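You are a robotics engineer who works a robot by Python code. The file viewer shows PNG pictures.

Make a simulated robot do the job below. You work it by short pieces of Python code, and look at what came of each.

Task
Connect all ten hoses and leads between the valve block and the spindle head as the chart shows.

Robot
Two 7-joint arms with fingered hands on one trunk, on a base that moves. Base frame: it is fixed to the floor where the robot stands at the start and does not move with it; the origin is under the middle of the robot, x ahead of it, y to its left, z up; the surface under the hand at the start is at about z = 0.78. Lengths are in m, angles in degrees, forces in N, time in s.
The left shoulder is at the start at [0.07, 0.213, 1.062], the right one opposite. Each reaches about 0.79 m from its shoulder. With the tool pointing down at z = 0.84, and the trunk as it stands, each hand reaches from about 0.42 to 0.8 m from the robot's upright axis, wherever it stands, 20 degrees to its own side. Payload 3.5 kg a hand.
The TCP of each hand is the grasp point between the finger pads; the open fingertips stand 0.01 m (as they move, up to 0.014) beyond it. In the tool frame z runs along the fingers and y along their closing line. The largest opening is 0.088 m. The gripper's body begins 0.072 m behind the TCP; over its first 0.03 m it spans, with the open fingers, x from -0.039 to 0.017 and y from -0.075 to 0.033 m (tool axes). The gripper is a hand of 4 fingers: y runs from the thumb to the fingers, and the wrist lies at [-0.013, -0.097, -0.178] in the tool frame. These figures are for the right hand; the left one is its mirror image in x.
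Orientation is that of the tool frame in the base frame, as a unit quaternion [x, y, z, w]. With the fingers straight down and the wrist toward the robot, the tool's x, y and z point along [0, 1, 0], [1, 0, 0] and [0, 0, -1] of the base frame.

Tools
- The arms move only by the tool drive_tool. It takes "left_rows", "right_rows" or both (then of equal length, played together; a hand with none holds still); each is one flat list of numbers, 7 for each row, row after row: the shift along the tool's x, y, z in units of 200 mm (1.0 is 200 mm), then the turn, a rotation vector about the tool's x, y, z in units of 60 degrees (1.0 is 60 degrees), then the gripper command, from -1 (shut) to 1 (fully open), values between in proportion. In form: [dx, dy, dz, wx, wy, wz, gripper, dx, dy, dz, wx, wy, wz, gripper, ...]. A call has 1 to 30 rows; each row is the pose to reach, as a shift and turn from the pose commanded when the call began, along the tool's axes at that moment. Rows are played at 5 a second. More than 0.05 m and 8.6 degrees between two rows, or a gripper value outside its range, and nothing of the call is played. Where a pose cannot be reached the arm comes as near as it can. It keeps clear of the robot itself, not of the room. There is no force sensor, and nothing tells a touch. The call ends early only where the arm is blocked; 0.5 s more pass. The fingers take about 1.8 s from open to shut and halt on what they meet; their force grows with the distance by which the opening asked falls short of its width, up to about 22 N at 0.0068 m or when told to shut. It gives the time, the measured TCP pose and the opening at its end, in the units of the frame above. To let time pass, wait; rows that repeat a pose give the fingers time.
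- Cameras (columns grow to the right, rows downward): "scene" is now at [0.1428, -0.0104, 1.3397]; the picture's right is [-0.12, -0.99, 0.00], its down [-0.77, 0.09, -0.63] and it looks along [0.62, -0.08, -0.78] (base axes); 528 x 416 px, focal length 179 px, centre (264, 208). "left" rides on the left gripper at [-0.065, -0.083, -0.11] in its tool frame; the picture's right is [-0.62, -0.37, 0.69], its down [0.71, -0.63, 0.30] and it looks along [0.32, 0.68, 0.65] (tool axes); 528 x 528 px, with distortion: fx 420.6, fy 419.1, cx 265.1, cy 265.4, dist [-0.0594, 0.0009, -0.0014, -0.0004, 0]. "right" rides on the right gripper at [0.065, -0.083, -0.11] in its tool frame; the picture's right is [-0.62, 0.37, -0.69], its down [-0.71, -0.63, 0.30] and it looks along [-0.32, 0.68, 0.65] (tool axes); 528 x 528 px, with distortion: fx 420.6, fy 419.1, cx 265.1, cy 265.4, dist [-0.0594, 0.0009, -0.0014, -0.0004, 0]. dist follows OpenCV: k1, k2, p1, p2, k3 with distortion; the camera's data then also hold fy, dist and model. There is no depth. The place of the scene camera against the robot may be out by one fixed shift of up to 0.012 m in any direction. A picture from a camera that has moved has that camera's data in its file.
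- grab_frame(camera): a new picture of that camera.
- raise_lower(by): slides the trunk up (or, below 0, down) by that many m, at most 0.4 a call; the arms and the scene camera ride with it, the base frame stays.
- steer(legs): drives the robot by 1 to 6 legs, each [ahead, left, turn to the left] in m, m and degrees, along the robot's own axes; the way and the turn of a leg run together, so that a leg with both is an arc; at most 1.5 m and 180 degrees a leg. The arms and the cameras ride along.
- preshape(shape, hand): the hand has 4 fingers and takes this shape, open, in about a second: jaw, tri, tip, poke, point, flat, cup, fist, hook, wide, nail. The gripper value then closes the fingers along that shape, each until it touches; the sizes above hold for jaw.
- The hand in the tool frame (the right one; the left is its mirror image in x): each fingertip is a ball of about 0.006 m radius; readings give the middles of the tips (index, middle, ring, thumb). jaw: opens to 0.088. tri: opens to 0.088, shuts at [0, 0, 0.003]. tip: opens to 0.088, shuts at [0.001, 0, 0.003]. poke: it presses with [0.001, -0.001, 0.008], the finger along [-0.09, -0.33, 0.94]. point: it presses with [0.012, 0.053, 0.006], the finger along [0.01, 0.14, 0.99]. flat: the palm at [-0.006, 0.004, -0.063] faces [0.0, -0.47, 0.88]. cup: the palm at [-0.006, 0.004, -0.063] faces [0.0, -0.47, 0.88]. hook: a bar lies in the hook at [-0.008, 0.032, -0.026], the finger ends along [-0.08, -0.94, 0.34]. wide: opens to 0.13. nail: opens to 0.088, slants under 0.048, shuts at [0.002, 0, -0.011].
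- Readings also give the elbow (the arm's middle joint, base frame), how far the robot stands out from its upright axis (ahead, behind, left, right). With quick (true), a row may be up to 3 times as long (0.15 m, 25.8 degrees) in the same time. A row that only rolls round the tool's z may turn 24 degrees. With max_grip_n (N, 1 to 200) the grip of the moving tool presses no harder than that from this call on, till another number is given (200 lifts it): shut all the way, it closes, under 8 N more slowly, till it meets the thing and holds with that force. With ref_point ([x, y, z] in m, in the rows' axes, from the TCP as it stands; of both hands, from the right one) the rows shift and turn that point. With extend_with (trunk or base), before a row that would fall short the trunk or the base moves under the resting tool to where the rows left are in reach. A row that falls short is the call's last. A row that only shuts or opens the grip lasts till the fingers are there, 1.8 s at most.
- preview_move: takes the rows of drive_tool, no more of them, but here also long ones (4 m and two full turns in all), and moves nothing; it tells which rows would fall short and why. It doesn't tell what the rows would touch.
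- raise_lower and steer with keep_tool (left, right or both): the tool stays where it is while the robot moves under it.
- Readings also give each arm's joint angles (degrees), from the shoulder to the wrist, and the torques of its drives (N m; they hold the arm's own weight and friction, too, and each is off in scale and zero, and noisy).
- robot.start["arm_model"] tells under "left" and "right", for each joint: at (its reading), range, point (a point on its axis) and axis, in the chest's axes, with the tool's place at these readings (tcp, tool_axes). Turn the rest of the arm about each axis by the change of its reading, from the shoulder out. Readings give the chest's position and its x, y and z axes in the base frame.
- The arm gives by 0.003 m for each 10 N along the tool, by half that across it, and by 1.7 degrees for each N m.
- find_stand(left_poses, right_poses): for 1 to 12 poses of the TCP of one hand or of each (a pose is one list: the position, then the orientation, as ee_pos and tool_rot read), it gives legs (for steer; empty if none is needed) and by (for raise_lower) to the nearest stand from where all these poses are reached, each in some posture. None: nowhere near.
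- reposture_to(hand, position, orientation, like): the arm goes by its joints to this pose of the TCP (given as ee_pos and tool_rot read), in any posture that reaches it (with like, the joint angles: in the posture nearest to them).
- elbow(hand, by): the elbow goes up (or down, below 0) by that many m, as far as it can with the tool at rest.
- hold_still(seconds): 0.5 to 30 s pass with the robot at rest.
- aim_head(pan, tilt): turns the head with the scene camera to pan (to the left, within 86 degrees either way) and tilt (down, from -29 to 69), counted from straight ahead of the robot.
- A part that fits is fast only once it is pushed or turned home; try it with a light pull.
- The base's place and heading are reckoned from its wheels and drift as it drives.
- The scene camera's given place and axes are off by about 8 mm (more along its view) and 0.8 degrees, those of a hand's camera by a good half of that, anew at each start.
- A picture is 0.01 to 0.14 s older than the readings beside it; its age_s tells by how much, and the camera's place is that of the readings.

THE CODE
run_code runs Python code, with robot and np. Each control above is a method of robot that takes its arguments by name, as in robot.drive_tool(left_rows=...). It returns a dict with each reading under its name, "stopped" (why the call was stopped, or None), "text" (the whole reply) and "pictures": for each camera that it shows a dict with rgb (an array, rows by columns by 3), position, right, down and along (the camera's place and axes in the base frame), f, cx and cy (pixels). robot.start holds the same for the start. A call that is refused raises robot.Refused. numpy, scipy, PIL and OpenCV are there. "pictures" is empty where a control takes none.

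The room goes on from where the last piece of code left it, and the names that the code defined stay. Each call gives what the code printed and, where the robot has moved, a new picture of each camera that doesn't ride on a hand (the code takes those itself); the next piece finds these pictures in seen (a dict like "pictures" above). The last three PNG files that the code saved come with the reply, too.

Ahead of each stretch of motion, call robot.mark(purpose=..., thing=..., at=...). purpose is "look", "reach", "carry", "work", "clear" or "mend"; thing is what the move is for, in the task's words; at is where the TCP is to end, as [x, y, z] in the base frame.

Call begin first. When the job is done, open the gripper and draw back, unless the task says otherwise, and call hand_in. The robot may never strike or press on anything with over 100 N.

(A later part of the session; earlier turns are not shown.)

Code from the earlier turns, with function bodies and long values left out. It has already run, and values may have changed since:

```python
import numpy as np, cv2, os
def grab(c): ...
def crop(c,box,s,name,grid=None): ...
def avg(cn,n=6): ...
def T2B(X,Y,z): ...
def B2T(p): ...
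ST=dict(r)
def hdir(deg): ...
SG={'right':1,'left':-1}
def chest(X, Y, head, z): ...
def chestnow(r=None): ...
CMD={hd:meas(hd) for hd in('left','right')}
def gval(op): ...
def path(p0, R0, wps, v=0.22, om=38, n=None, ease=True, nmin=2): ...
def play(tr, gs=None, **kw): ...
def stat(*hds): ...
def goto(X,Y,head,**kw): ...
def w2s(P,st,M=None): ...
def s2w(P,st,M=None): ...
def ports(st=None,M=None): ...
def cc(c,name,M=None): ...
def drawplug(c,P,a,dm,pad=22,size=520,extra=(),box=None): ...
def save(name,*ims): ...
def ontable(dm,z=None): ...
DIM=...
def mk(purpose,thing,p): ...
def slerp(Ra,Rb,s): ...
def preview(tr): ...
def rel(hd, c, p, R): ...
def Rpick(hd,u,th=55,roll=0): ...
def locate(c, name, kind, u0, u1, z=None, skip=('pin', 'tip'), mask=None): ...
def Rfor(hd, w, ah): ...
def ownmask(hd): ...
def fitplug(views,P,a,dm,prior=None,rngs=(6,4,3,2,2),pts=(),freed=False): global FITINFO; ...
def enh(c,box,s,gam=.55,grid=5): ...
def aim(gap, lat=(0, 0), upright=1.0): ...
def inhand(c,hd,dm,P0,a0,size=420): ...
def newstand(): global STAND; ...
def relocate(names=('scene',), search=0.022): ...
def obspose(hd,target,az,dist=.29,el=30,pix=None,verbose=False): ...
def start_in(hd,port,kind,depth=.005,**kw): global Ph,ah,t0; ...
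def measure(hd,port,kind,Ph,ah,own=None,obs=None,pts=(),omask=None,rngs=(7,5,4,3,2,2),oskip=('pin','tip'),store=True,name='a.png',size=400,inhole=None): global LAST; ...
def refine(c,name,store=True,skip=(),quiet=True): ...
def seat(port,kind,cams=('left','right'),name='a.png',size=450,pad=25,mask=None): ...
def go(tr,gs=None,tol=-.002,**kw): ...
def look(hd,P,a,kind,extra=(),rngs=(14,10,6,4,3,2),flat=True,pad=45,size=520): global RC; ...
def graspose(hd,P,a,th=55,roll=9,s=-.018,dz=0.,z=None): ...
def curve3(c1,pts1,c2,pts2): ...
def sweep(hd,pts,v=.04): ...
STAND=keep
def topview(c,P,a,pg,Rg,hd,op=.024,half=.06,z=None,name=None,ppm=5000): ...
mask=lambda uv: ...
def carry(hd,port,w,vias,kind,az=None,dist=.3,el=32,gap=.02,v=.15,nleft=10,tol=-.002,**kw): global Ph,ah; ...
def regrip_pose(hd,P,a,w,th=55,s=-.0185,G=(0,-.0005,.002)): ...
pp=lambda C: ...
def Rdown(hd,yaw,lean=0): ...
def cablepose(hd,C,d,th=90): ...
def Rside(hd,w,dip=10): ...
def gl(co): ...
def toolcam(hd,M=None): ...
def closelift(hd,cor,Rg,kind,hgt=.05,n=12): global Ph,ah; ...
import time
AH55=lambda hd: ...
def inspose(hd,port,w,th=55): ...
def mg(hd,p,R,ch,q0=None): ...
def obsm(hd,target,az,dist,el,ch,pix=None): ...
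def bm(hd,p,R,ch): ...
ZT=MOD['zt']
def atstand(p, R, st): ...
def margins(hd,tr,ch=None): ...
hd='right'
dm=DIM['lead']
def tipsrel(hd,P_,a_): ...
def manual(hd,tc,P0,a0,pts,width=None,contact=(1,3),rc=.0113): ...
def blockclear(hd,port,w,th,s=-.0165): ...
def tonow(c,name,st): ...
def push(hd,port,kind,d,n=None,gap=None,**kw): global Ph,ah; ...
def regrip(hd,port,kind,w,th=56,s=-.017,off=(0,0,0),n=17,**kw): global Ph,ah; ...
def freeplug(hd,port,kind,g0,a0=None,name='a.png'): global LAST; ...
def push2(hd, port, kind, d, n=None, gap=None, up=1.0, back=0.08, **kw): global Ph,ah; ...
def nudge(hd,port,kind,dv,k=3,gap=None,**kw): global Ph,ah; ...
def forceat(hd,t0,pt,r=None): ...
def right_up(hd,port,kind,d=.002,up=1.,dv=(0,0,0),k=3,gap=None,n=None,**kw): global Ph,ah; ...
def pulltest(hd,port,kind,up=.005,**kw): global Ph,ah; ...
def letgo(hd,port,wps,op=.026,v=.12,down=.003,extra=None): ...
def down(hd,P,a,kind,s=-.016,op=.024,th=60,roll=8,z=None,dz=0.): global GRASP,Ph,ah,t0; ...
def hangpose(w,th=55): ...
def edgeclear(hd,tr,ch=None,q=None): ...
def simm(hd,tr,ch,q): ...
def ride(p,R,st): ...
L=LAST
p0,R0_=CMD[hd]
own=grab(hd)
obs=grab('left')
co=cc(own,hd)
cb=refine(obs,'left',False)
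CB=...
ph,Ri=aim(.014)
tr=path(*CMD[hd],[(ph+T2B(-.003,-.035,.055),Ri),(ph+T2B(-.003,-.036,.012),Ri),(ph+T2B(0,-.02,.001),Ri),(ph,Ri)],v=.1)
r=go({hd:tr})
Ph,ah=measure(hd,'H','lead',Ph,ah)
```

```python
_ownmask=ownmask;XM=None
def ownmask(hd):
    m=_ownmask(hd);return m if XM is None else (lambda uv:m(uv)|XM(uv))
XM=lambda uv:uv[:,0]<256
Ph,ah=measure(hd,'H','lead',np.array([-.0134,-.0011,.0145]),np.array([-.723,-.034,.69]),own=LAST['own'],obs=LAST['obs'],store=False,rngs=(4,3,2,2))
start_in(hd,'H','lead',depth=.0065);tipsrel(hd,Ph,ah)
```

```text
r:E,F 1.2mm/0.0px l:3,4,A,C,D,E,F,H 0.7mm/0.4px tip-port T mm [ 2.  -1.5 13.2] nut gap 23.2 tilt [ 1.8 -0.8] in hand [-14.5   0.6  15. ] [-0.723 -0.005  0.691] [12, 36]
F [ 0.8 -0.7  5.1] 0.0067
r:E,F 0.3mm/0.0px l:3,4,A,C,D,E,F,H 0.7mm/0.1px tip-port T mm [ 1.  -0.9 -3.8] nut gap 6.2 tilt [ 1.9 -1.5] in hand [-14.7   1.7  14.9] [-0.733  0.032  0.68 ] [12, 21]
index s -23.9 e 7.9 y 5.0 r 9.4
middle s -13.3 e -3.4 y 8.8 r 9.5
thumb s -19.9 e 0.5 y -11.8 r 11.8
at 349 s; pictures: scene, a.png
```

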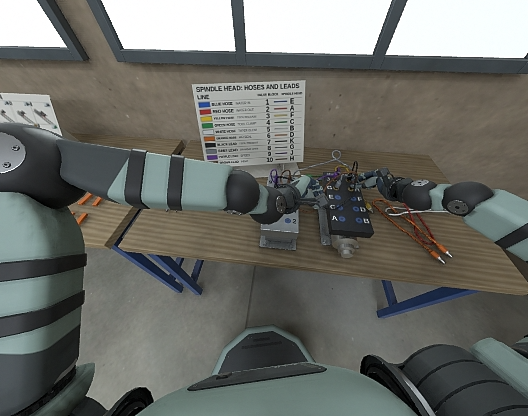

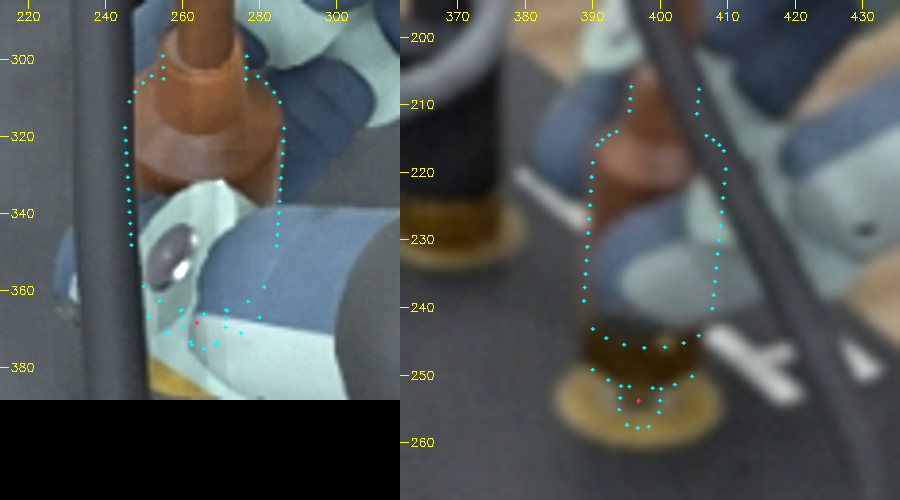

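```python
right_up(hd,'H','lead',d=.007,up=.5,k=3,gap=.005,n=15)
```

```text
F [ 3.3 -0.3  8.9] 0.0074
r:E,F 0.7mm/0.0px l:3,4,A,C,D,E,F,H 1.4mm/0.3px tip-port T mm [-0.2 -0.1 -4.6] nut gap 5.4 tilt [-2.6 -0.9] in hand [-13.6  -0.3  12.5] [-0.756 -0.024  0.654] [13, 29]
give [ 1.8 -0.4  6.7]
index s -22.7 e 7.0 y 5.5 r 8.9
middle s -11.6 e -4.7 y 8.9 r 10.1
thumb s -17.5 e 1.3 y -12.4 r 12.5
at 350 s; pictures: scene, a.png
```

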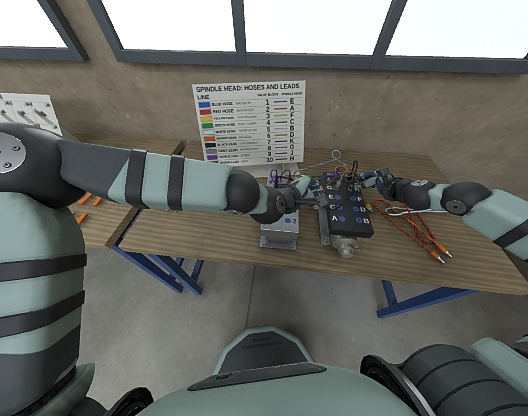

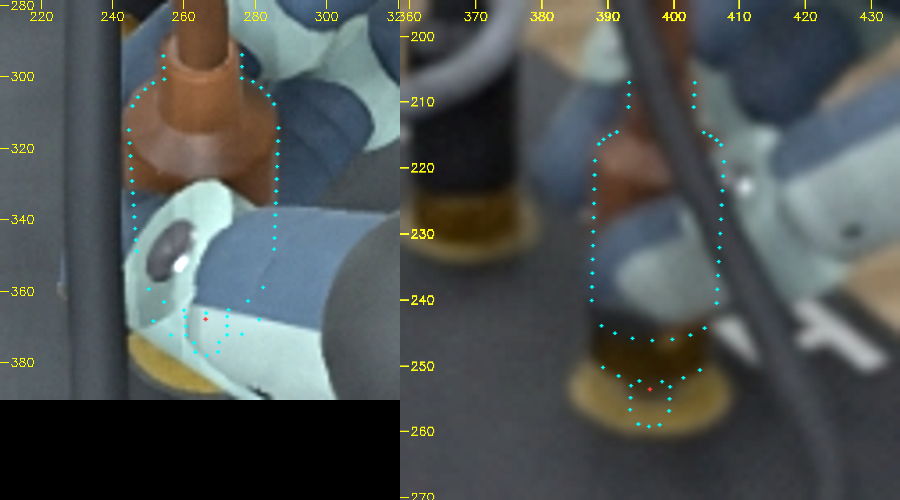

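```python
XM=None;right_up(hd,'H','lead',d=.009,up=1.,dv=(.0005,0,0),k=4,gap=.002,n=18)
```

```text
F [ 4.9  1.6 13.6] 0.0065
r:E,F 1.6mm/0.0px l:3,4,A,C,D,E,F,H 1.3mm/0.3px tip-port T mm [-0.2 -0.1 -9. ] nut gap 1.0 tilt [-0.8  0.4] in hand [-13.3  -0.3  12.1] [-0.758 -0.043  0.651] [20, 28]
give [ 1.2 -0.5 10.7]
index s -21.9 e 6.3 y 6.9 r 9.3
middle s -10.4 e -2.9 y 8.6 r 9.0
thumb s -18.1 e 1.7 y -10.7 r 10.8
at 351 s; pictures: scene, a.png
```

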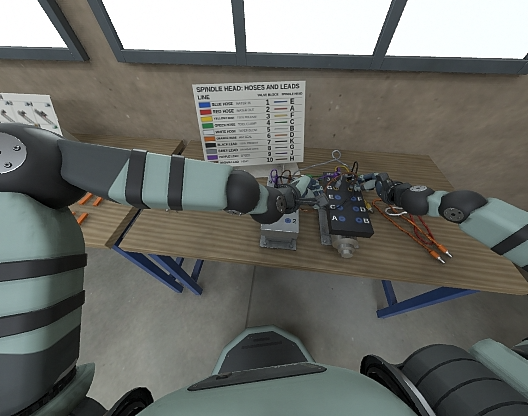

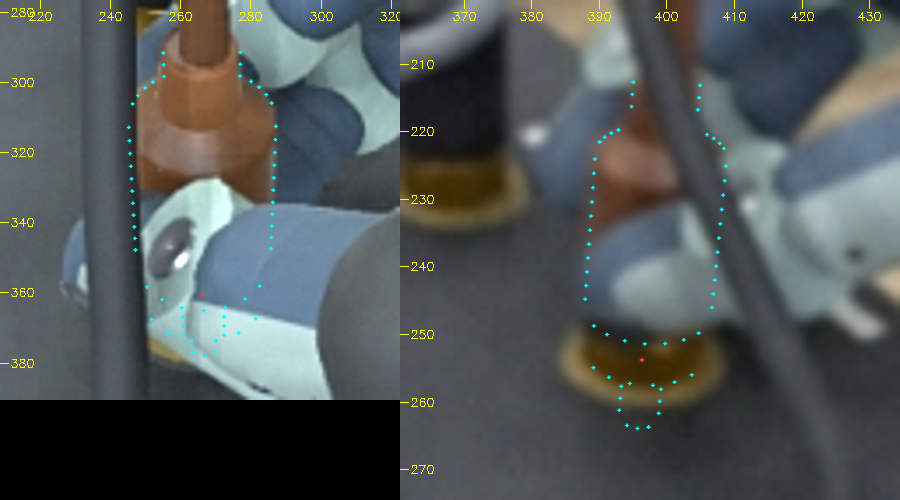

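```python
g=pulltest(hd,'H','lead',up=.004)
if g<.0022:
    r=letgo(hd,'H',[(.008,.025),(.03,.08)],op=.024);V=seat('H','lead');save('b.png',V[0]['rgb'],V[-1]['rgb'])
```

```text
pull F [ 6.3  3.9 -6.7]
r:E,F 1.1mm/0.0px l:3,4,A,C,D,E,F,H 1.3mm/0.3px tip-port T mm [-0.1  0.4 -9.5] nut gap 0.4 tilt [-0.7  2.9] in hand [-15.4   0.2  14.6] [-0.721 -0.046  0.691] [18, 32]
l:3,4,A,C,D,E,F 1.7mm/0.2px r:F 0.2mm/0.0px H nut gap 0.9 tilt [2.7 1.7] [43, 49]
at 354 s; pictures: scene, c.png, a.png, b.png
```

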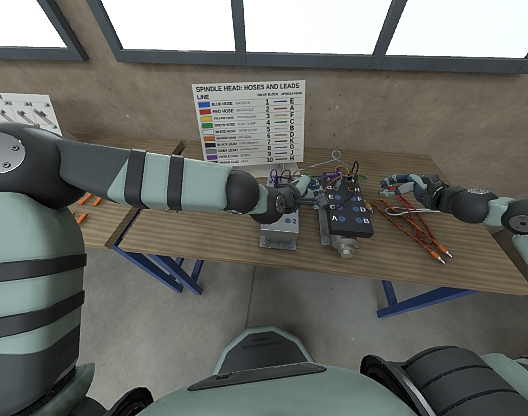

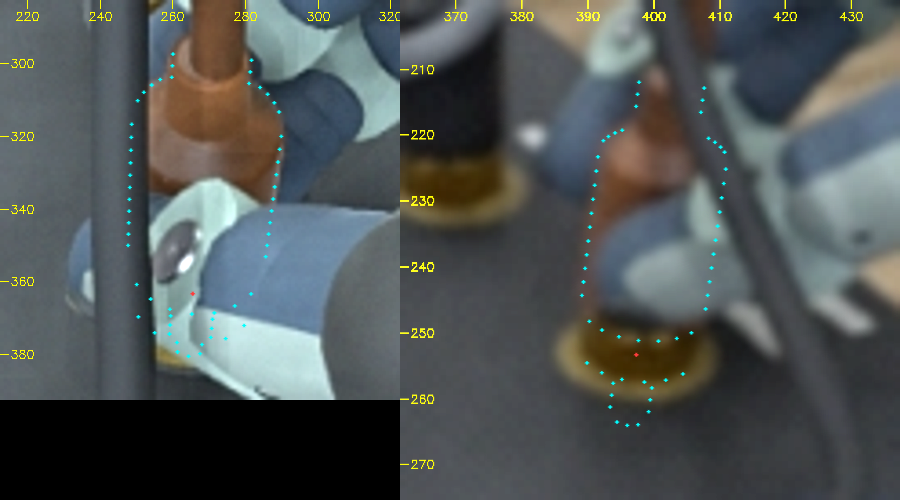

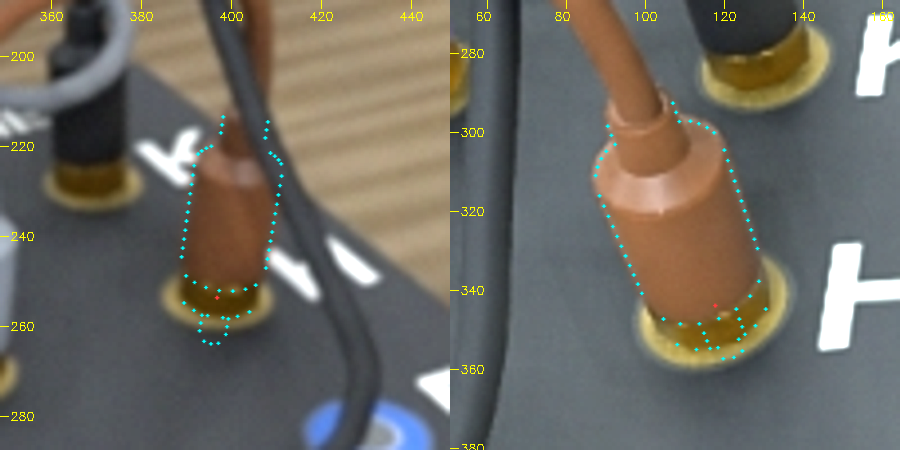

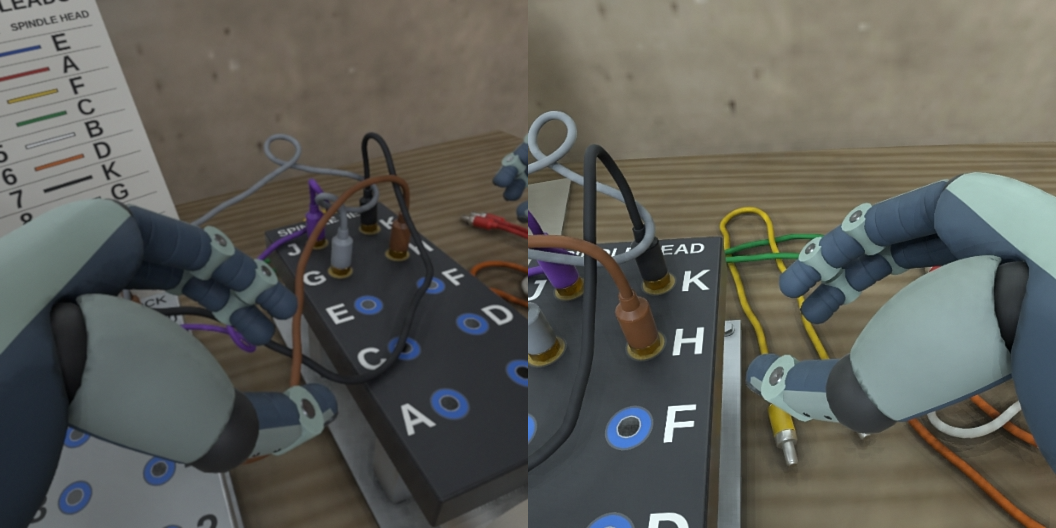

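```python
cs=avg('scene',8);save('a.png',enh(cs,(365,170,470,275),9,.8,20));cr=avg('right',3);save('b.png',enh(cr,(340,330,528,528),4.5,.8,20));cl=avg('left',3);save('c.png',enh(cl,(440,190,528,330),6,.7,20));stat()
```

```text
left T [0.4744 0.2104 0.9857] err mm [ 1.4 -1.3 -0.4] deg 0.21 open 0.0249 q [123.3, 7.0, 70.3, 111.0, 29.0, 26.9, 16.8] elb [0.26 0.58 1.22]
right T [0.5788 0.0014 0.9472] err mm [-0.4  2.3  0.2] deg 0.18 open 0.0264 q [148.2, 101.7, 49.6, 113.4, 50.8, 10.5, -25.1] elb [ 0.17 -0.18  1.02]
at 354 s; pictures: a.png, b.png, c.png
```

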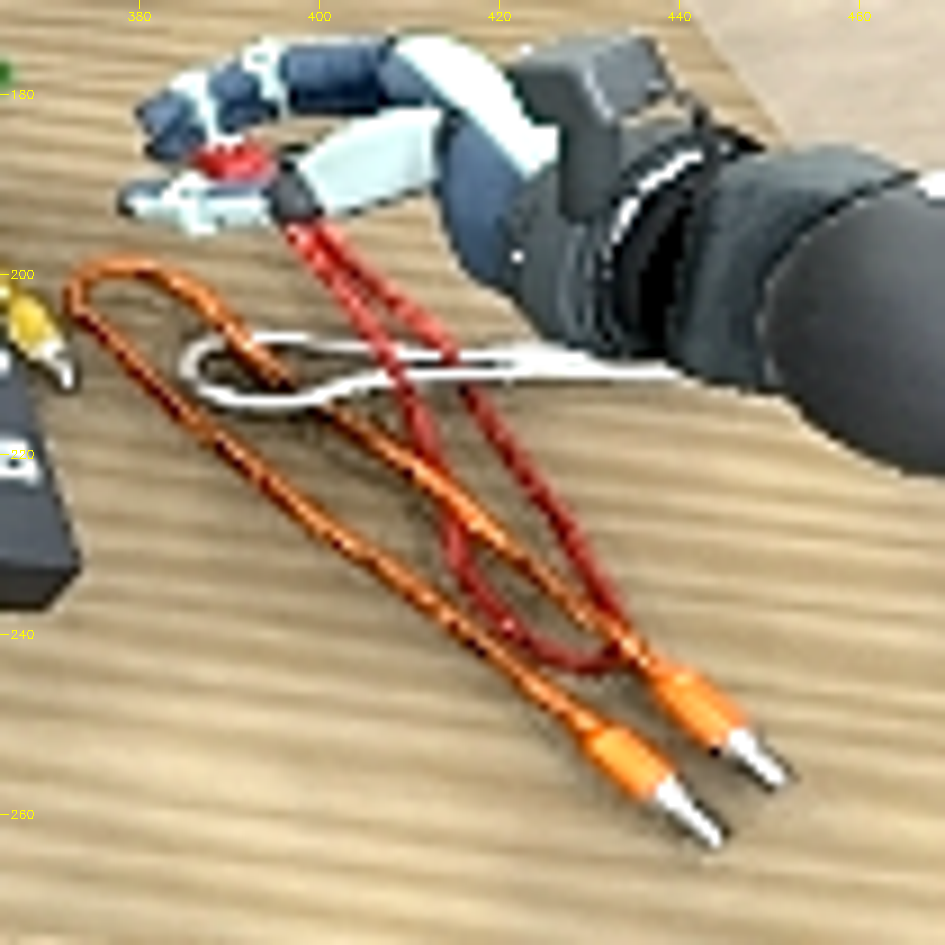

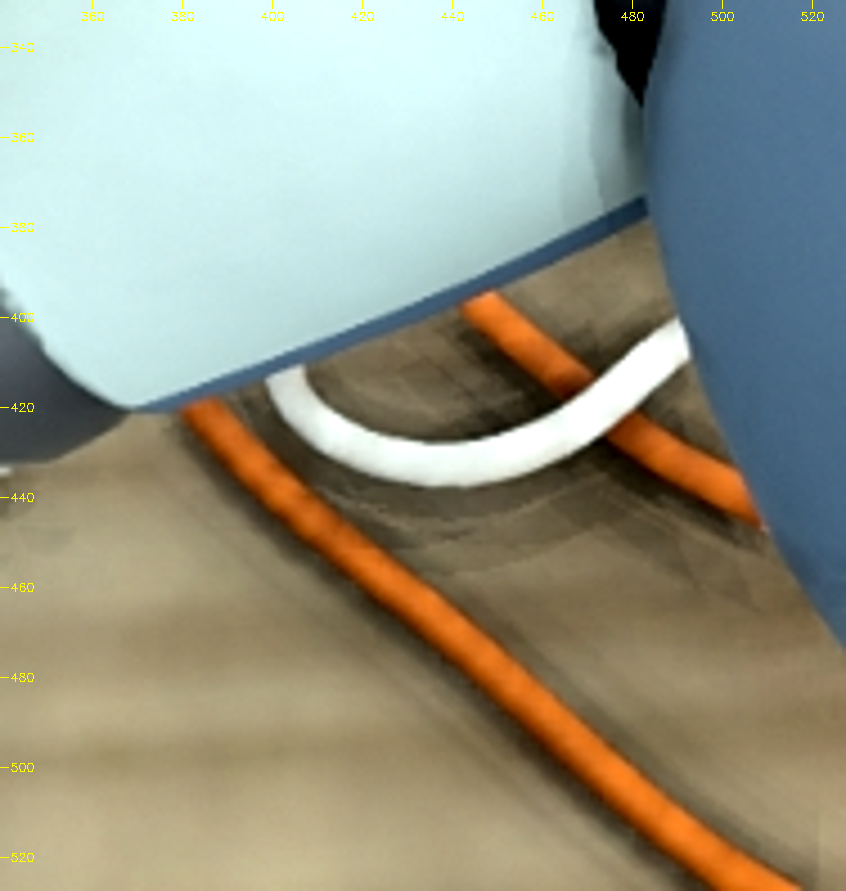

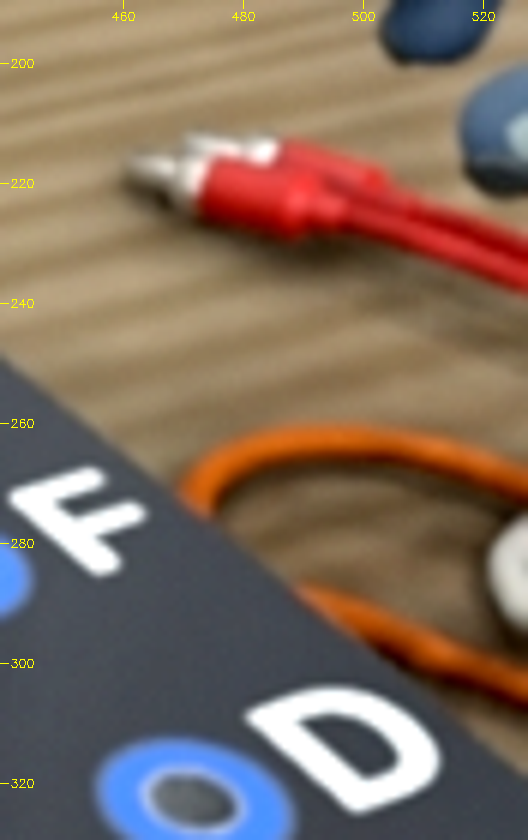

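```python
GW=graspose('right',T2B(.652,-.372,ZT+.0072),hdir(-92),58,8,-.016);SW=(T2B(.84,-.17,.88),Rpick('right',-30,58,8))
t_=time.time()
for st in [(0,.29,13),(.04,.22,5),(.0,.2,0),(-.04,.2,0),(-.06,.25,5),(0,.15,-5),(.08,.15,0)]:
    ch_=chest(*st,1.06);o=[bm('right',*GW,ch_),bm('right',*SW,ch_)]
    for port,w in [('B',45),('B',70),('5',55)]:
        o.append((port,w,bm('right',*inspose('right',port,w),ch_),obsm('left',ports()[port]+[0,0,.015],w+80,.33,30,ch_)))
    print(st,o,round(time.time()-t_))
```

```text
(0, 0.29, 13) [37, -99, ('B', 45, -99, 27), ('B', 70, 9, 10), ('5', 55, 26, 32)] 2
(0.04, 0.22, 5) [54, -99, ('B', 45, -99, 8), ('B', 70, -99, 4), ('5', 55, 18, 25)] 5
(0.0, 0.2, 0) [52, -99, ('B', 45, 3, 12), ('B', 70, 10, 3), ('5', 55, 22, 33)] 7
(-0.04, 0.2, 0) [28, -99, ('B', 45, 12, 21), ('B', 70, 19, 6), ('5', 55, 23, 42)] 9
(-0.06, 0.25, 5) [-99, -99, ('B', 45, 11, 32), ('B', 70, 22, 11), ('5', 55, 36, 47)] 10
(0, 0.15, -5) [50, -99, ('B', 45, 11, 9), ('B', 70, 13, -99), ('5', 55, 11, 40)] 12
(0.08, 0.15, 0) [52, 22, ('B', 45, -99, -99), ('B', 70, -99, -99), ('5', 55, 3, 28)] 14
at 354 s; pictures: none, as the robot has not moved
```

```python
CUR='white';dm=DIM['hose'];mk('reach','white hose',GW[0])
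p0,R0_=CMD['right'];pre=GW[0]+[0,0,.06]
trr=path(p0,R0_,[(T2B(.58,-.09,.945),slerp(R0_,GW[1],.25)),(T2B(.63,-.28,.91),slerp(R0_,GW[1],.85)),(pre,GW[1])],v=.2,om=42)
po,Ro=obspose('left',ports()['5']+[0,0,.015],136,.32,30);pl,Rl=CMD['left'];print(B2T(po),B2T(Rl[:,2]))
trl=path(pl,Rl,[(pl-Rl[:,2]*.05,Rl),(T2B(.445,.40,1.0),slerp(Rl,Ro,.6)),(po,Ro)],n=len(trr))
print(margins('right',trr),margins('left',trl))
r=go({'right':trr,'left':trl},{'right':[gval(.024)]});RC=grab('right');save('a.png',crop(RC,(0,0,528,528),1.5,None,50));save('b.png',grab('left')['rgb'])
```

```text
[0.4732 0.4795 0.9299] [ 0.1495 -0.7006 -0.6977]
[32, 34, 28, 24, 21, 21, 23, 26, 31, 38, 47, 43, 40] [33, 31, 29, 25, 22, 20, 19, 19, 21, 23, 27, 31, 32]
rows 13 near: {}
at 357 s; pictures: scene, a.png, b.png
```

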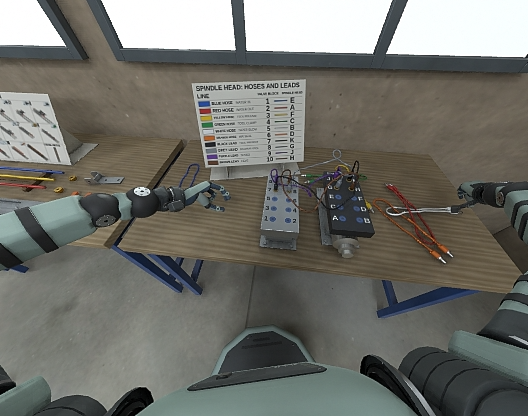

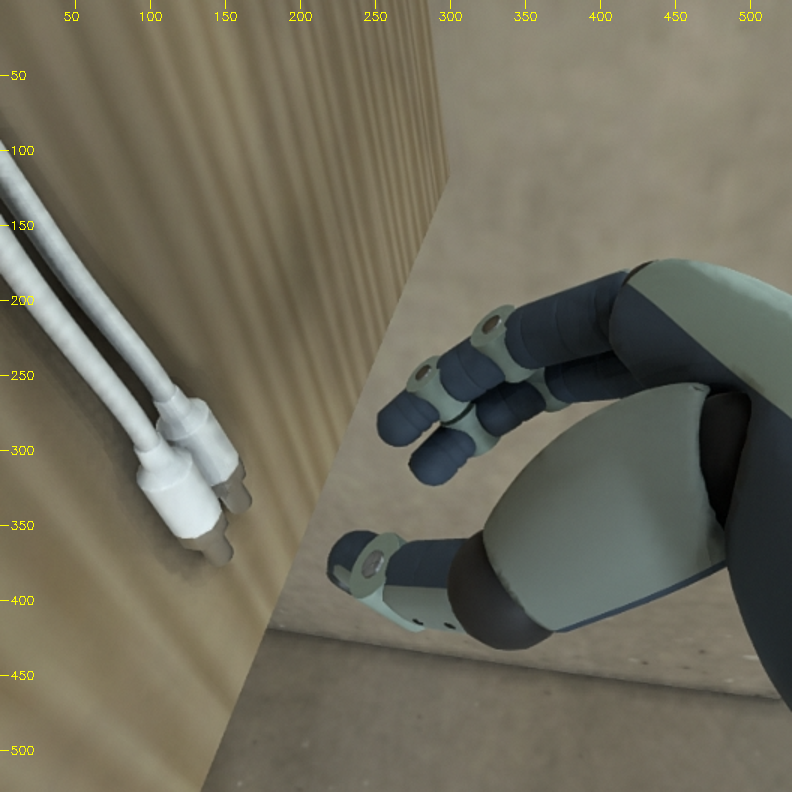

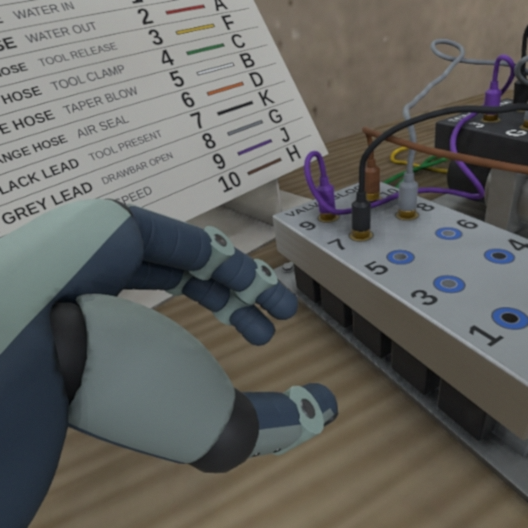

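```python
hd='right';RCa=avg('right',3);c1=cc(RCa,hd)
P,a,im=locate(RCa,hd,'hose',(108,316),(132,349));P2,a2,im2=locate(RCa,hd,'hose',(121,280),(147,312))
print('sep',np.linalg.norm(np.cross(P2-P,a))*1e3,(P2-P)@a*1e3)
Pf,af,dmf=fitplug([(c1,None,[])],P,a,DIM['hose'],ontable(DIM['hose']),rngs=(3,2,2),freed=True);print((dmf*1e3).round(1))
save('a.png',im,im2);pg,Rg=graspose(hd,P,a,58,8,-.016);topview(c1,P,a,pg,Rg,hd,name='b.png')
```

```text
plug [ 0.6513 -0.3731  0.7879] u -87.9
plug [ 0.6671 -0.3684  0.7886] u -83.4
sep 16.0139504547346 -4.114093275612114
[14.4  3.9  6.3 21.   7.3  1.8  6.2  3.8]
at 357 s; pictures: a.png, b.png
```

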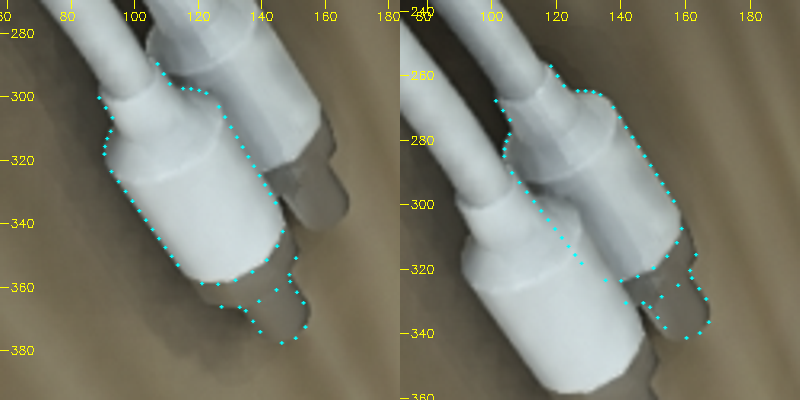

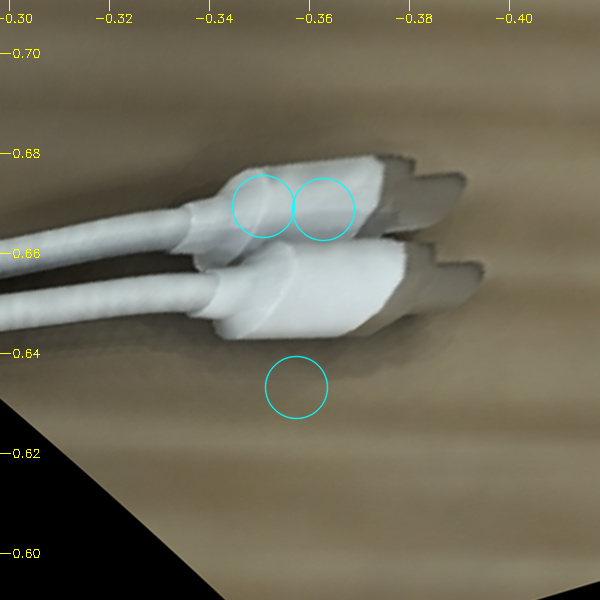

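```python
RC=RCa
def part(hd,P,a,kind,s=-.016,th=58,roll=8,yg=.008,side=1,h=.0113,wide=.042,z=None):
    # fingers (side=1) or thumb (side=-1) go into the groove yg from the plug's axis and open to push the neighbour away
    global GRASP
    pg,Rg=graspose(hd,P,a,th,roll,s,z=z);p1,R1_=rel(hd,RC,pg,Rg);y=Rg[:,1]*[1,1,0];y/=np.linalg.norm(y);mk('reach',CUR+' '+kind,pg)
    g0=p1+y*side*(yg-.012)+[0,0,h]
    tr=path(*CMD[hd],[(g0+[0,0,.012],R1_),(g0,R1_)],v=.06);gs=[gval(.012)]*len(tr)
    for k,(dz,op) in enumerate([(-.001,.022),(-.002,.032),(-.004,wide),(-.005,wide)]): tr.append((g0+[0,0,dz],R1_));gs.append(gval(op))
    return play({hd:tr},{hd:gs})
r=part(hd,P,a,'hose');RC=avg(hd,2);save('a.png',crop(RC,(130,200,400,470),3,None,25));print(ST['right_fingertips'])
```

```text
[[0.0065, 0.0262, 0.0034], [-0.0064, 0.0269, 0.0033], [-0.0206, -0.0066, -0.0467], [-0.0007, -0.0271, 0.0023]]
at 359 s; pictures: scene, a.png
```

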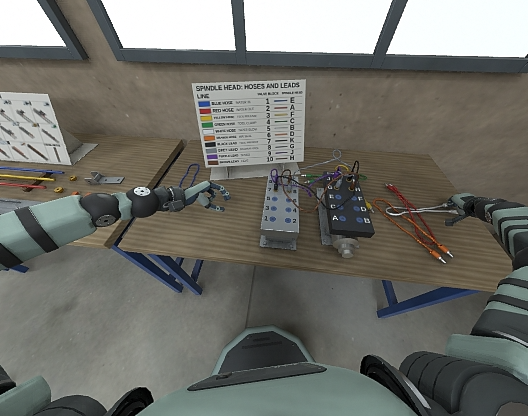

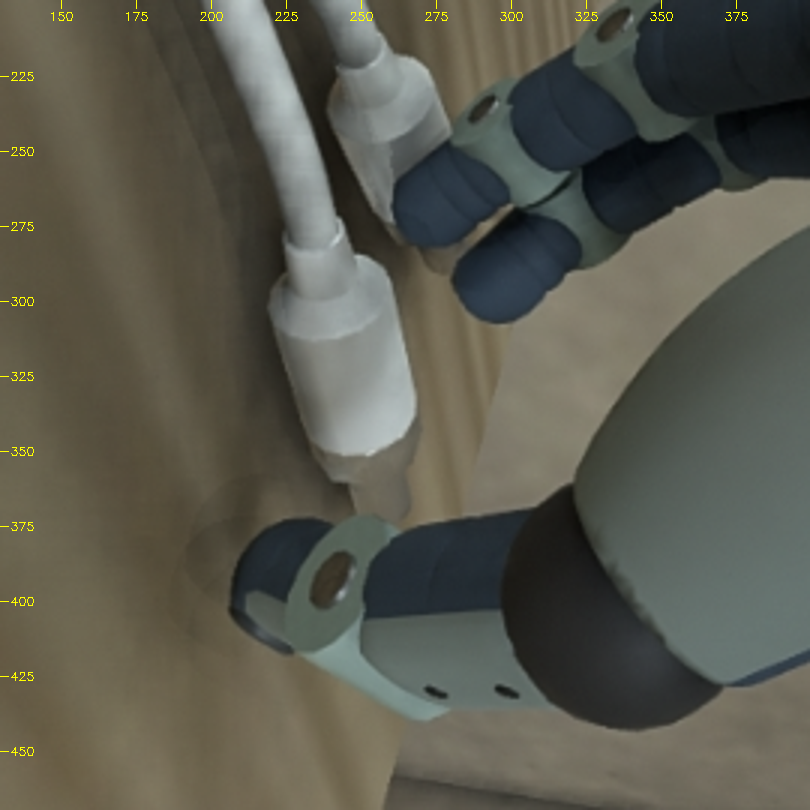

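```python
P,a=look(hd,P,a,'hose',rngs=(8,6,4,3,2));VIA=[np.array([0,0,.003])];down(hd,P,a,'hose',s=-.016,th=58,op=.024,dz=-.001)
```

```text
plug [ 0.6513 -0.3712  0.788 ] u -86.5 pitch -3.0 [47]
plug off plan T mm [-0.7  0.7 -1.3] [23]
index s -22.0 e 2.6 y 15.5 r 15.7
middle s -9.7 e -4.4 y 14.1 r 14.8
thumb s -16.5 e -3.2 y -7.1 r 7.8
[[0.0073, 0.0143, 0.0015], [-0.0068, 0.013, 0.0019], [-0.0211, -0.0066, -0.049], [-0.0005, -0.0083, -0.0005]] F [0.2 1.1 1.3] err [ 2.5  1.2 -1.4]
at 361 s; pictures: scene, a.png
```

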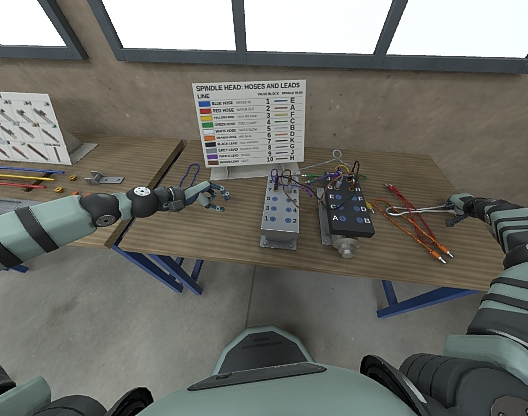

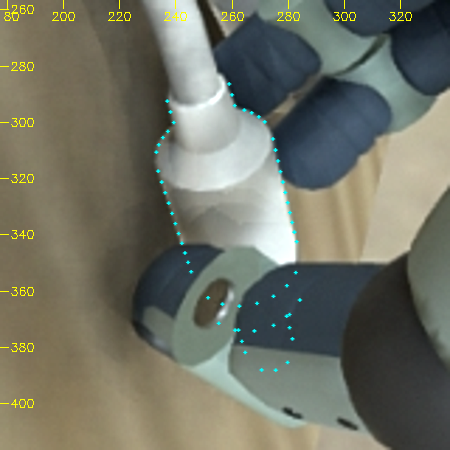

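```python
closelift(hd,[0,0,0],GRASP['Rg'],'hose',hgt=.05,n=13);tipsrel(hd,Ph,ah);print(ST['right_fingertips'])
```

```text
opening 0.0041
axis at grip [ 5.5 -0.6  3.3] theta 47.4 [16]
index s -19.5 e 1.9 y 9.4 r 9.6
middle s -9.3 e -8.3 y 6.4 r 10.5
thumb s -13.8 e -3.7 y -11.5 r 12.1
[[0.008, 0.0088, 0.0036], [-0.0064, 0.0059, 0.003], [-0.0207, -0.0042, -0.0549], [-0.0001, -0.0121, 0.0034]]
at 364 s; pictures: scene, a.png
```

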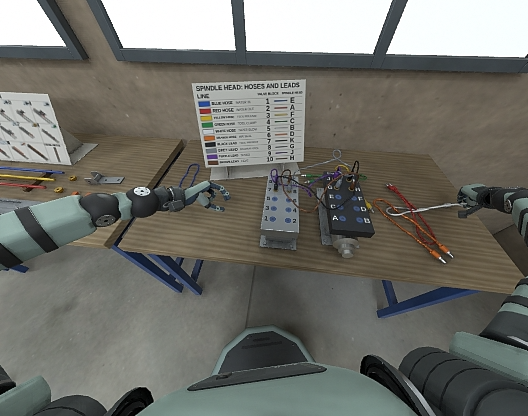

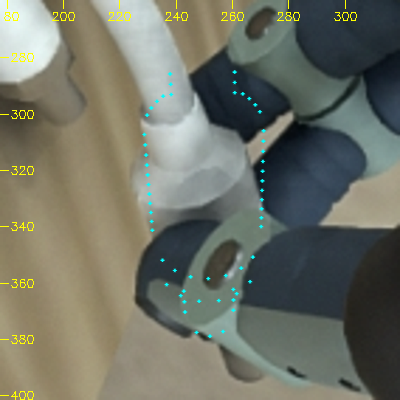

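```python
p0,R0_=CMD[hd];p1=p0-[0,0,.045];pg,Rg=graspose(hd,P,a,73,6,-.017);mk('mend','white hose, new grip',pg)
tr=path(p0,R0_,[(p1,R0_)],v=.09);n1=len(tr);tr+=[(p1,R0_)]+path(p1,R0_,[(pg+[0,0,.02],Rg)],n=3,ease=False)
r=play({hd:tr},{hd:[-1]*n1+[gval(.024)]});print(bm(hd,pg,Rg,chestnow()))
P,a=look(hd,P,a,'hose',rngs=(12,9,6,4,3,2))
```

```text
-99
plug [ 0.65   -0.3701  0.7873] u -82.4 pitch -4.9 [39]
at 368 s; pictures: scene, a.png
```

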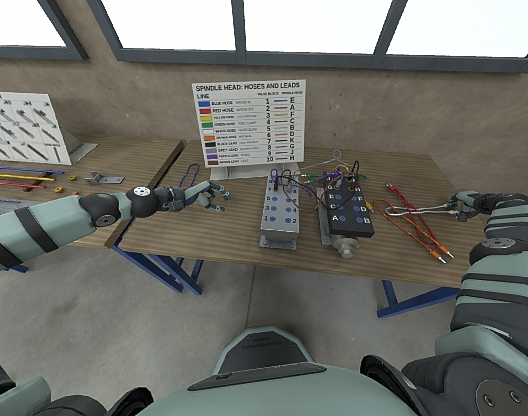

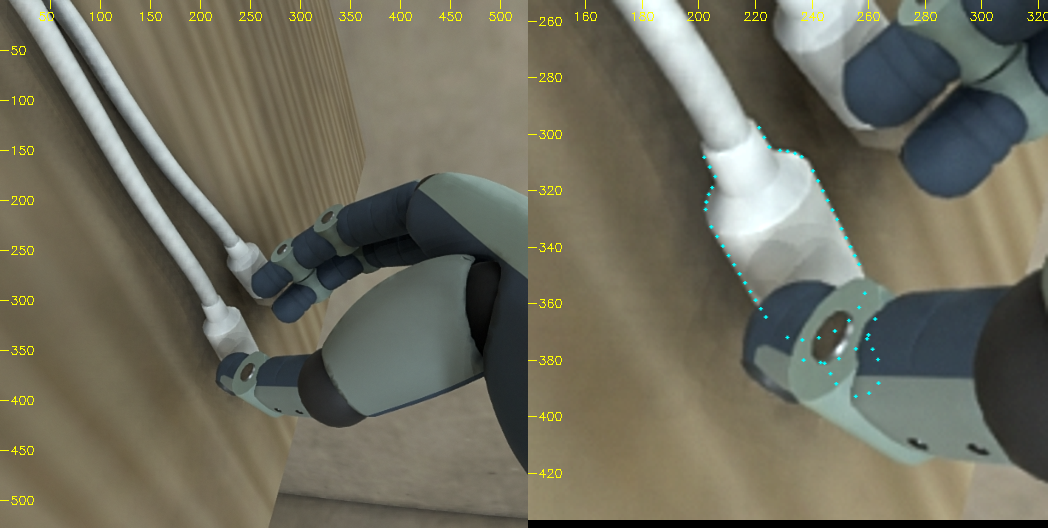

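```python
stat();print(B2T(chestnow()[0]))
for th in (62,66,70,73):
    pg,Rg=graspose(hd,P,a,th,6,-.017);print(th,bm(hd,pg,Rg,chestnow()),preview({hd:path(*CMD[hd],[(pg,Rg)],n=3)}))
P2,a2,im2=locate(RC,hd,'hose',(245,252),(268,285));print('sep',np.linalg.norm(np.cross(P2-.02*a2-P,a))*1e3)
```

```text
left T [0.4751 0.4787 0.9299] err mm [ 1.9 -0.8  0. ] deg 0.07 open 0.0249 q [114.4, 55.5, 55.8, 112.9, 7.5, -7.3, -36.5] elb [0.14 0.78 1.12]
right T [ 0.6493 -0.3521  0.804 ] err mm [-1.1  1.5 -7.4] deg 6.11 open 0.0232 q [83.0, 61.0, 42.1, 13.9, 5.1, -32.9, -76.9] elb [ 0.32 -0.11  1.02]
[-0.0009  0.2923  1.0605]
62 9 True
66 -99 True
right hand would fall short: row 2, 3 (row 2: the arm is stretched; short by 0.006 m and 1.0 degrees; the last pose is in reach with the trunk moved by -0.05 m; with extend_with the robot looks for a place from which the rows are in reach)
right fingertips at the last pose, as now bent (base frame): [[0.531, -0.528, 0.78], [0.528, -0.541, 0.785], [0.5, -0.531, 0.833], [0.494, -0.528, 0.778]]
70 -99 False
right hand would fall short: row 1, 2, 3 (row 1: the arm is stretched; short by 0.005 m and 1.0 degrees; the last pose is in reach with the trunk moved by -0.1 m; with extend_with the robot looks for a place from which the rows are in reach)
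right fingertips at the last pose, as now bent (base frame): [[0.531, -0.528, 0.78], [0.528, -0.541, 0.785], [0.499, -0.534, 0.833], [0.494, -0.528, 0.778]]
73 -99 False
plug [ 0.687  -0.3624  0.7883] u -70.2
sep 33.454137320041546
at 368 s; pictures: scene
```

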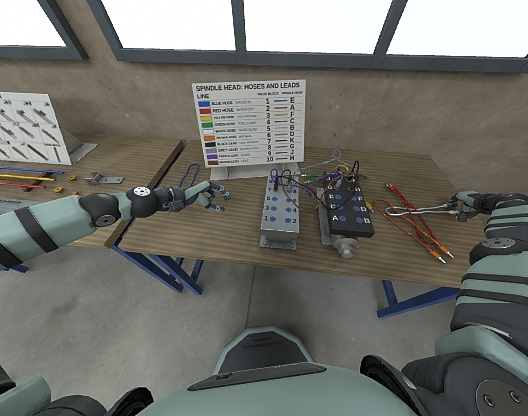

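```python
Pw=s2w(P,STAND);r=goto(.03,.255,10,keep_tool='both');newstand();relocate(('scene',));P=w2s(Pw,STAND)
P,a=look(hd,P,a,'hose',rngs=(10,6,4,3,2));pg,Rg=graspose(hd,P,a,72,6,-.017);print(bm(hd,pg,Rg,chestnow()));stat()
```

```text
stand [0.029 0.252 9.7   1.059] offset [-4.5  0.8  0.1  0.1  0.1  8. ] [['1', '2', '4', 'A', 'B', 'D', 'E']] res 0.3
plug [ 0.6494 -0.3712  0.7871] u -81.0 pitch -6.0 [39]
38
left T [0.475  0.4797 0.9301] err mm [0. 0. 0.] deg 0.0 open 0.0249 q [119.8, 71.3, 53.2, 119.3, 14.0, -11.6, -42.1] elb [0.12 0.76 1.1 ]
right T [ 0.6486 -0.3511  0.8032] err mm [0. 0. 0.] deg 0.0 open 0.0232 q [119.2, 71.6, 24.6, 56.2, 15.8, -8.4, -87.2] elb [ 0.28 -0.2   1.09]
at 370 s; pictures: scene, a.png
```

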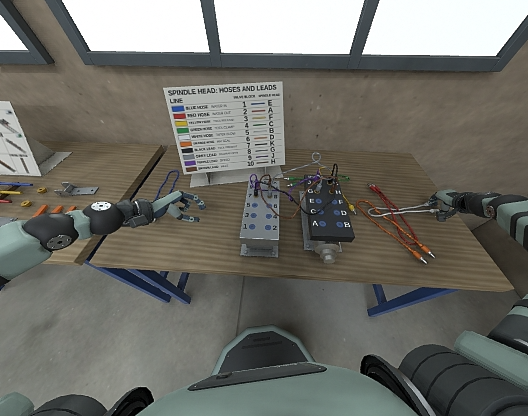

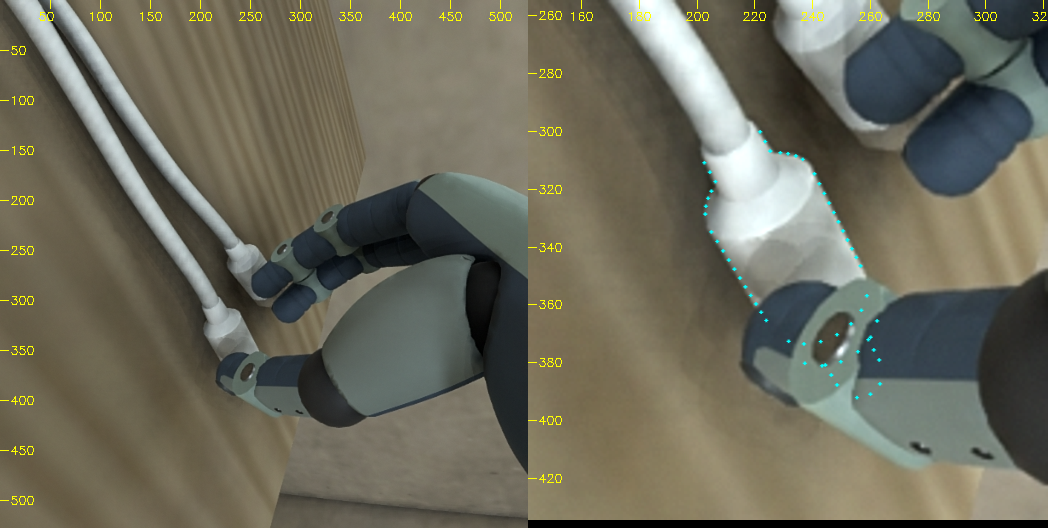

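```python
VIA=[np.array([0,0,.006])];down(hd,P,a,'hose',s=-.017,th=69,roll=6,op=.024,dz=0)
```

```text
plug off plan T mm [-2.1 -0.5 -0.5] [32]
index s -23.3 e 2.5 y 20.6 r 20.7
middle s -10.8 e -2.6 y 20.3 r 20.4
thumb s -16.9 e 0.2 y -16.3 r 16.3
[[0.0067, 0.0179, 0.003], [-0.0068, 0.0176, 0.0028], [-0.0215, -0.0061, -0.0462], [-0.0001, -0.019, 0.0032]] F [ 2.4  0.6 -0.3] err [0.2 0.2 1.2]
at 371 s; pictures: scene, a.png
```

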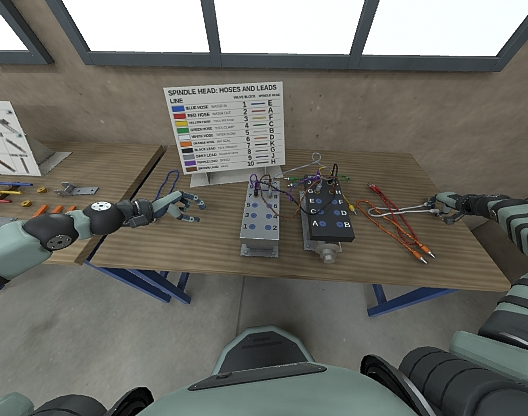

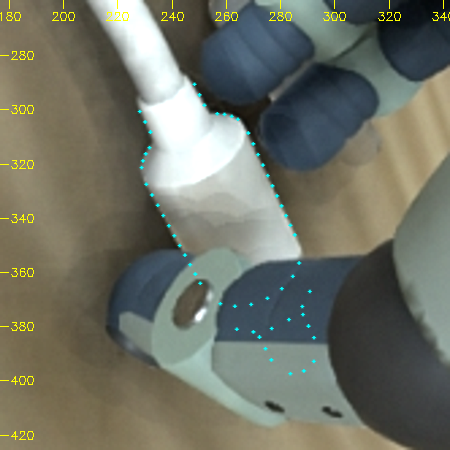

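```python
closelift(hd,a*.001+[0,0,-.0012],GRASP['Rg'],'hose',hgt=.05,n=13);tipsrel(hd,Ph,ah);print(ST['right_fingertips'])
```

```text
opening 0.0076
axis at grip [ 0.5 -2.3  3.7] theta 70.3 [23]
index s -25.1 e 1.7 y 12.8 r 12.9
middle s -10.1 e -4.2 y 11.0 r 11.7
thumb s -17.2 e -1.3 y -8.6 r 8.7
[[0.0081, 0.0103, 0.0028], [-0.008, 0.0089, 0.0023], [-0.0207, -0.0024, -0.0552], [-0.0009, -0.0109, 0.0028]]
at 374 s; pictures: scene, a.png
```

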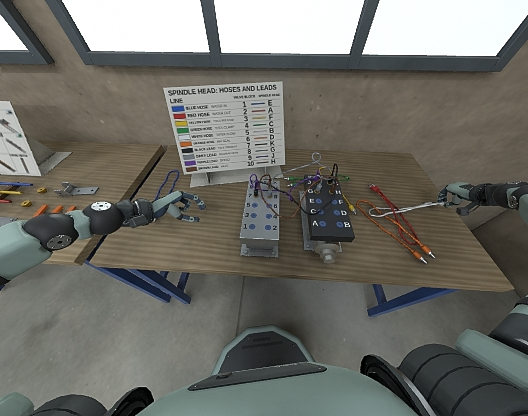

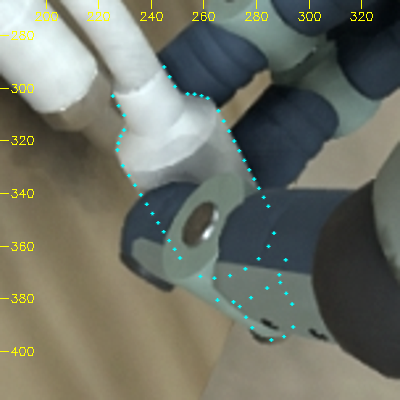

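```python
def inhand(c,hd,dm,P0,a0,size=420):
    sg=SG[hd];tc=toolcam(hd);tc['rgb']=c['rgb'];F=np.array(ST[hd+'_fingertips']);ym=(F[3,1]+(F[0,1]+F[1,1])/2)/2
    P_,a_=fitplug([(tc,ownmask(hd),['pin','tip','nut','ring'])],P0,a0,dm,lambda P,a:np.r_[((P-.018*a)[1]-ym)/.0002,(a[1]-.0)/.04,((P-P0)@a0)/.004],rngs=(8,5,3,2))
    print('axis at grip',((P_-.018*a_)*1e3).round(1),'theta',round(np.degrees(np.arctan2(-a_[0]*sg,a_[2])),1),FITINFO)
    return P_,a_,drawplug(tc,P_,a_,dm,25,size)
Ph,ah,_=inhand(grab(hd),hd,dm,Ph,ah);tipsrel(hd,Ph,ah)
p0,R0_=CMD[hd];Rtop=Rfor(hd,80,ah)
tr=path(p0,R0_,[(T2B(.715,-.305,.93),slerp(R0_,Rtop,.25)),(T2B(.715,-.23,1.07),slerp(R0_,Rtop,.65)),(T2B(.65,-.19,1.21),Rtop)],v=.17);print(margins(hd,tr))
mk('carry','white hose, drawn out of the tangle',tr[-1][0]);r=go({hd:tr});print(r['right_opening'])
cs=avg('scene',4);save('a.png',enh(cs,(320,60,528,300),4,.8,20));save('b.png',grab('left')['rgb'],grab('right')['rgb'])
```

```text
axis at grip [-0.4 -0.7  5.4] theta 71.7 [24]
index s -26.7 e 0.2 y 11.1 r 11.1
middle s -11.6 e -5.3 y 9.5 r 10.9
thumb s -18.4 e -2.6 y -10.2 r 10.5
[42, 32, -99, -99, -99, -99, -99, -99, -99, -99, -99, -99, -99, -99, 16]
rows 15 near: {}
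right hand would fall short: row 3, 4, 5, 6, 7, 8, 9, 10, 11, 12, 13, 14, 15 (row 3: the arm is stretched; short by 0.004 m and 1.0 degrees; another posture of the arm reaches the last pose; with extend_with the robot looks for a place from which the rows are in reach)
right fingertips at the last pose, as now bent (base frame): [[0.575, -0.374, 1.217], [0.571, -0.378, 1.202], [0.533, -0.425, 1.208], [0.555, -0.367, 1.209]]
Traceback (most recent call last):
  File "code215", line 10, in <module>
    mk('carry','white hose, drawn out of the tangle',tr[-1][0]);r=go({hd:tr});print(r['right_opening'])
                                                                  ~~^^^^^^^^^
  File "code55", line 33, in go
    if not preview(tr): raise RuntimeError('out of reach')
                        ^^^^^^^^^^^^^^^^^^^^^^^^^^^^^^^^^^
RuntimeError: out of reach
at 374 s; pictures: scene
```

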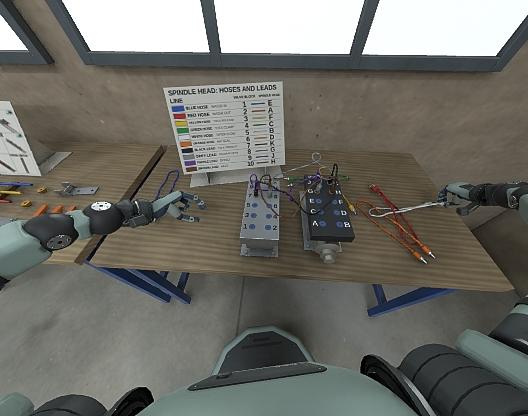

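```python
opts=[]
for w in (25,45,60):
  for v1,v2,v3 in [((.70,-.28,.92),(.71,-.19,1.05),(.65,-.15,1.20)),((.68,-.27,.92),(.68,-.18,1.05),(.62,-.15,1.20))]:
    Rtop=Rfor(hd,w,ah);tr=path(p0,R0_,[(T2B(*v1),slerp(R0_,Rtop,.25)),(T2B(*v2),slerp(R0_,Rtop,.65)),(T2B(*v3),Rtop)],v=.17);m_=margins(hd,tr);print(w,v1,m_);opts.append(tr)
```

```text
25 (0.7, -0.28, 0.92) [46, 46, 47, 48, 49, 46, 44, 43, 42, 41, 39, 36, 33, 28, 22, 17, 15]
25 (0.68, -0.27, 0.92) [47, 45, 45, 46, 43, 41, 39, 39, 38, 37, 35, 32, 28, 22, 16, 11, 9]
45 (0.7, -0.28, 0.92) [45, 44, 42, 41, 42, 44, 43, 40, 38, 36, 35, 33, 30, 27, 25, 24]
45 (0.68, -0.27, 0.92) [46, 46, 45, 46, 42, 38, 35, 34, 33, 32, 31, 29, 26, 23, 20, 19]
60 (0.7, -0.28, 0.92) [45, 42, 38, 36, 35, 35, 36, 38, 40, 38, 34, 31, 28, 26, 24, 23]
60 (0.68, -0.27, 0.92) [46, 46, 46, 45, 45, 40, 36, 33, 31, 29, 27, 26, 23, 21, 19, 19]
at 374 s; pictures: none, as the robot has not moved
```

```python
tr=opts[2];mk('carry','white hose, drawn out of the tangle',tr[-1][0]);r=go({hd:tr});print(r['right_opening'])
cs=avg('scene',4);save('a.png',enh(cs,(320,60,528,300),4,.8,20));save('b.png',grab('left')['rgb'],grab('right')['rgb'])
```

```text
rows 16 near: {}
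0.0
at 378 s; pictures: scene, a.png, b.png
```

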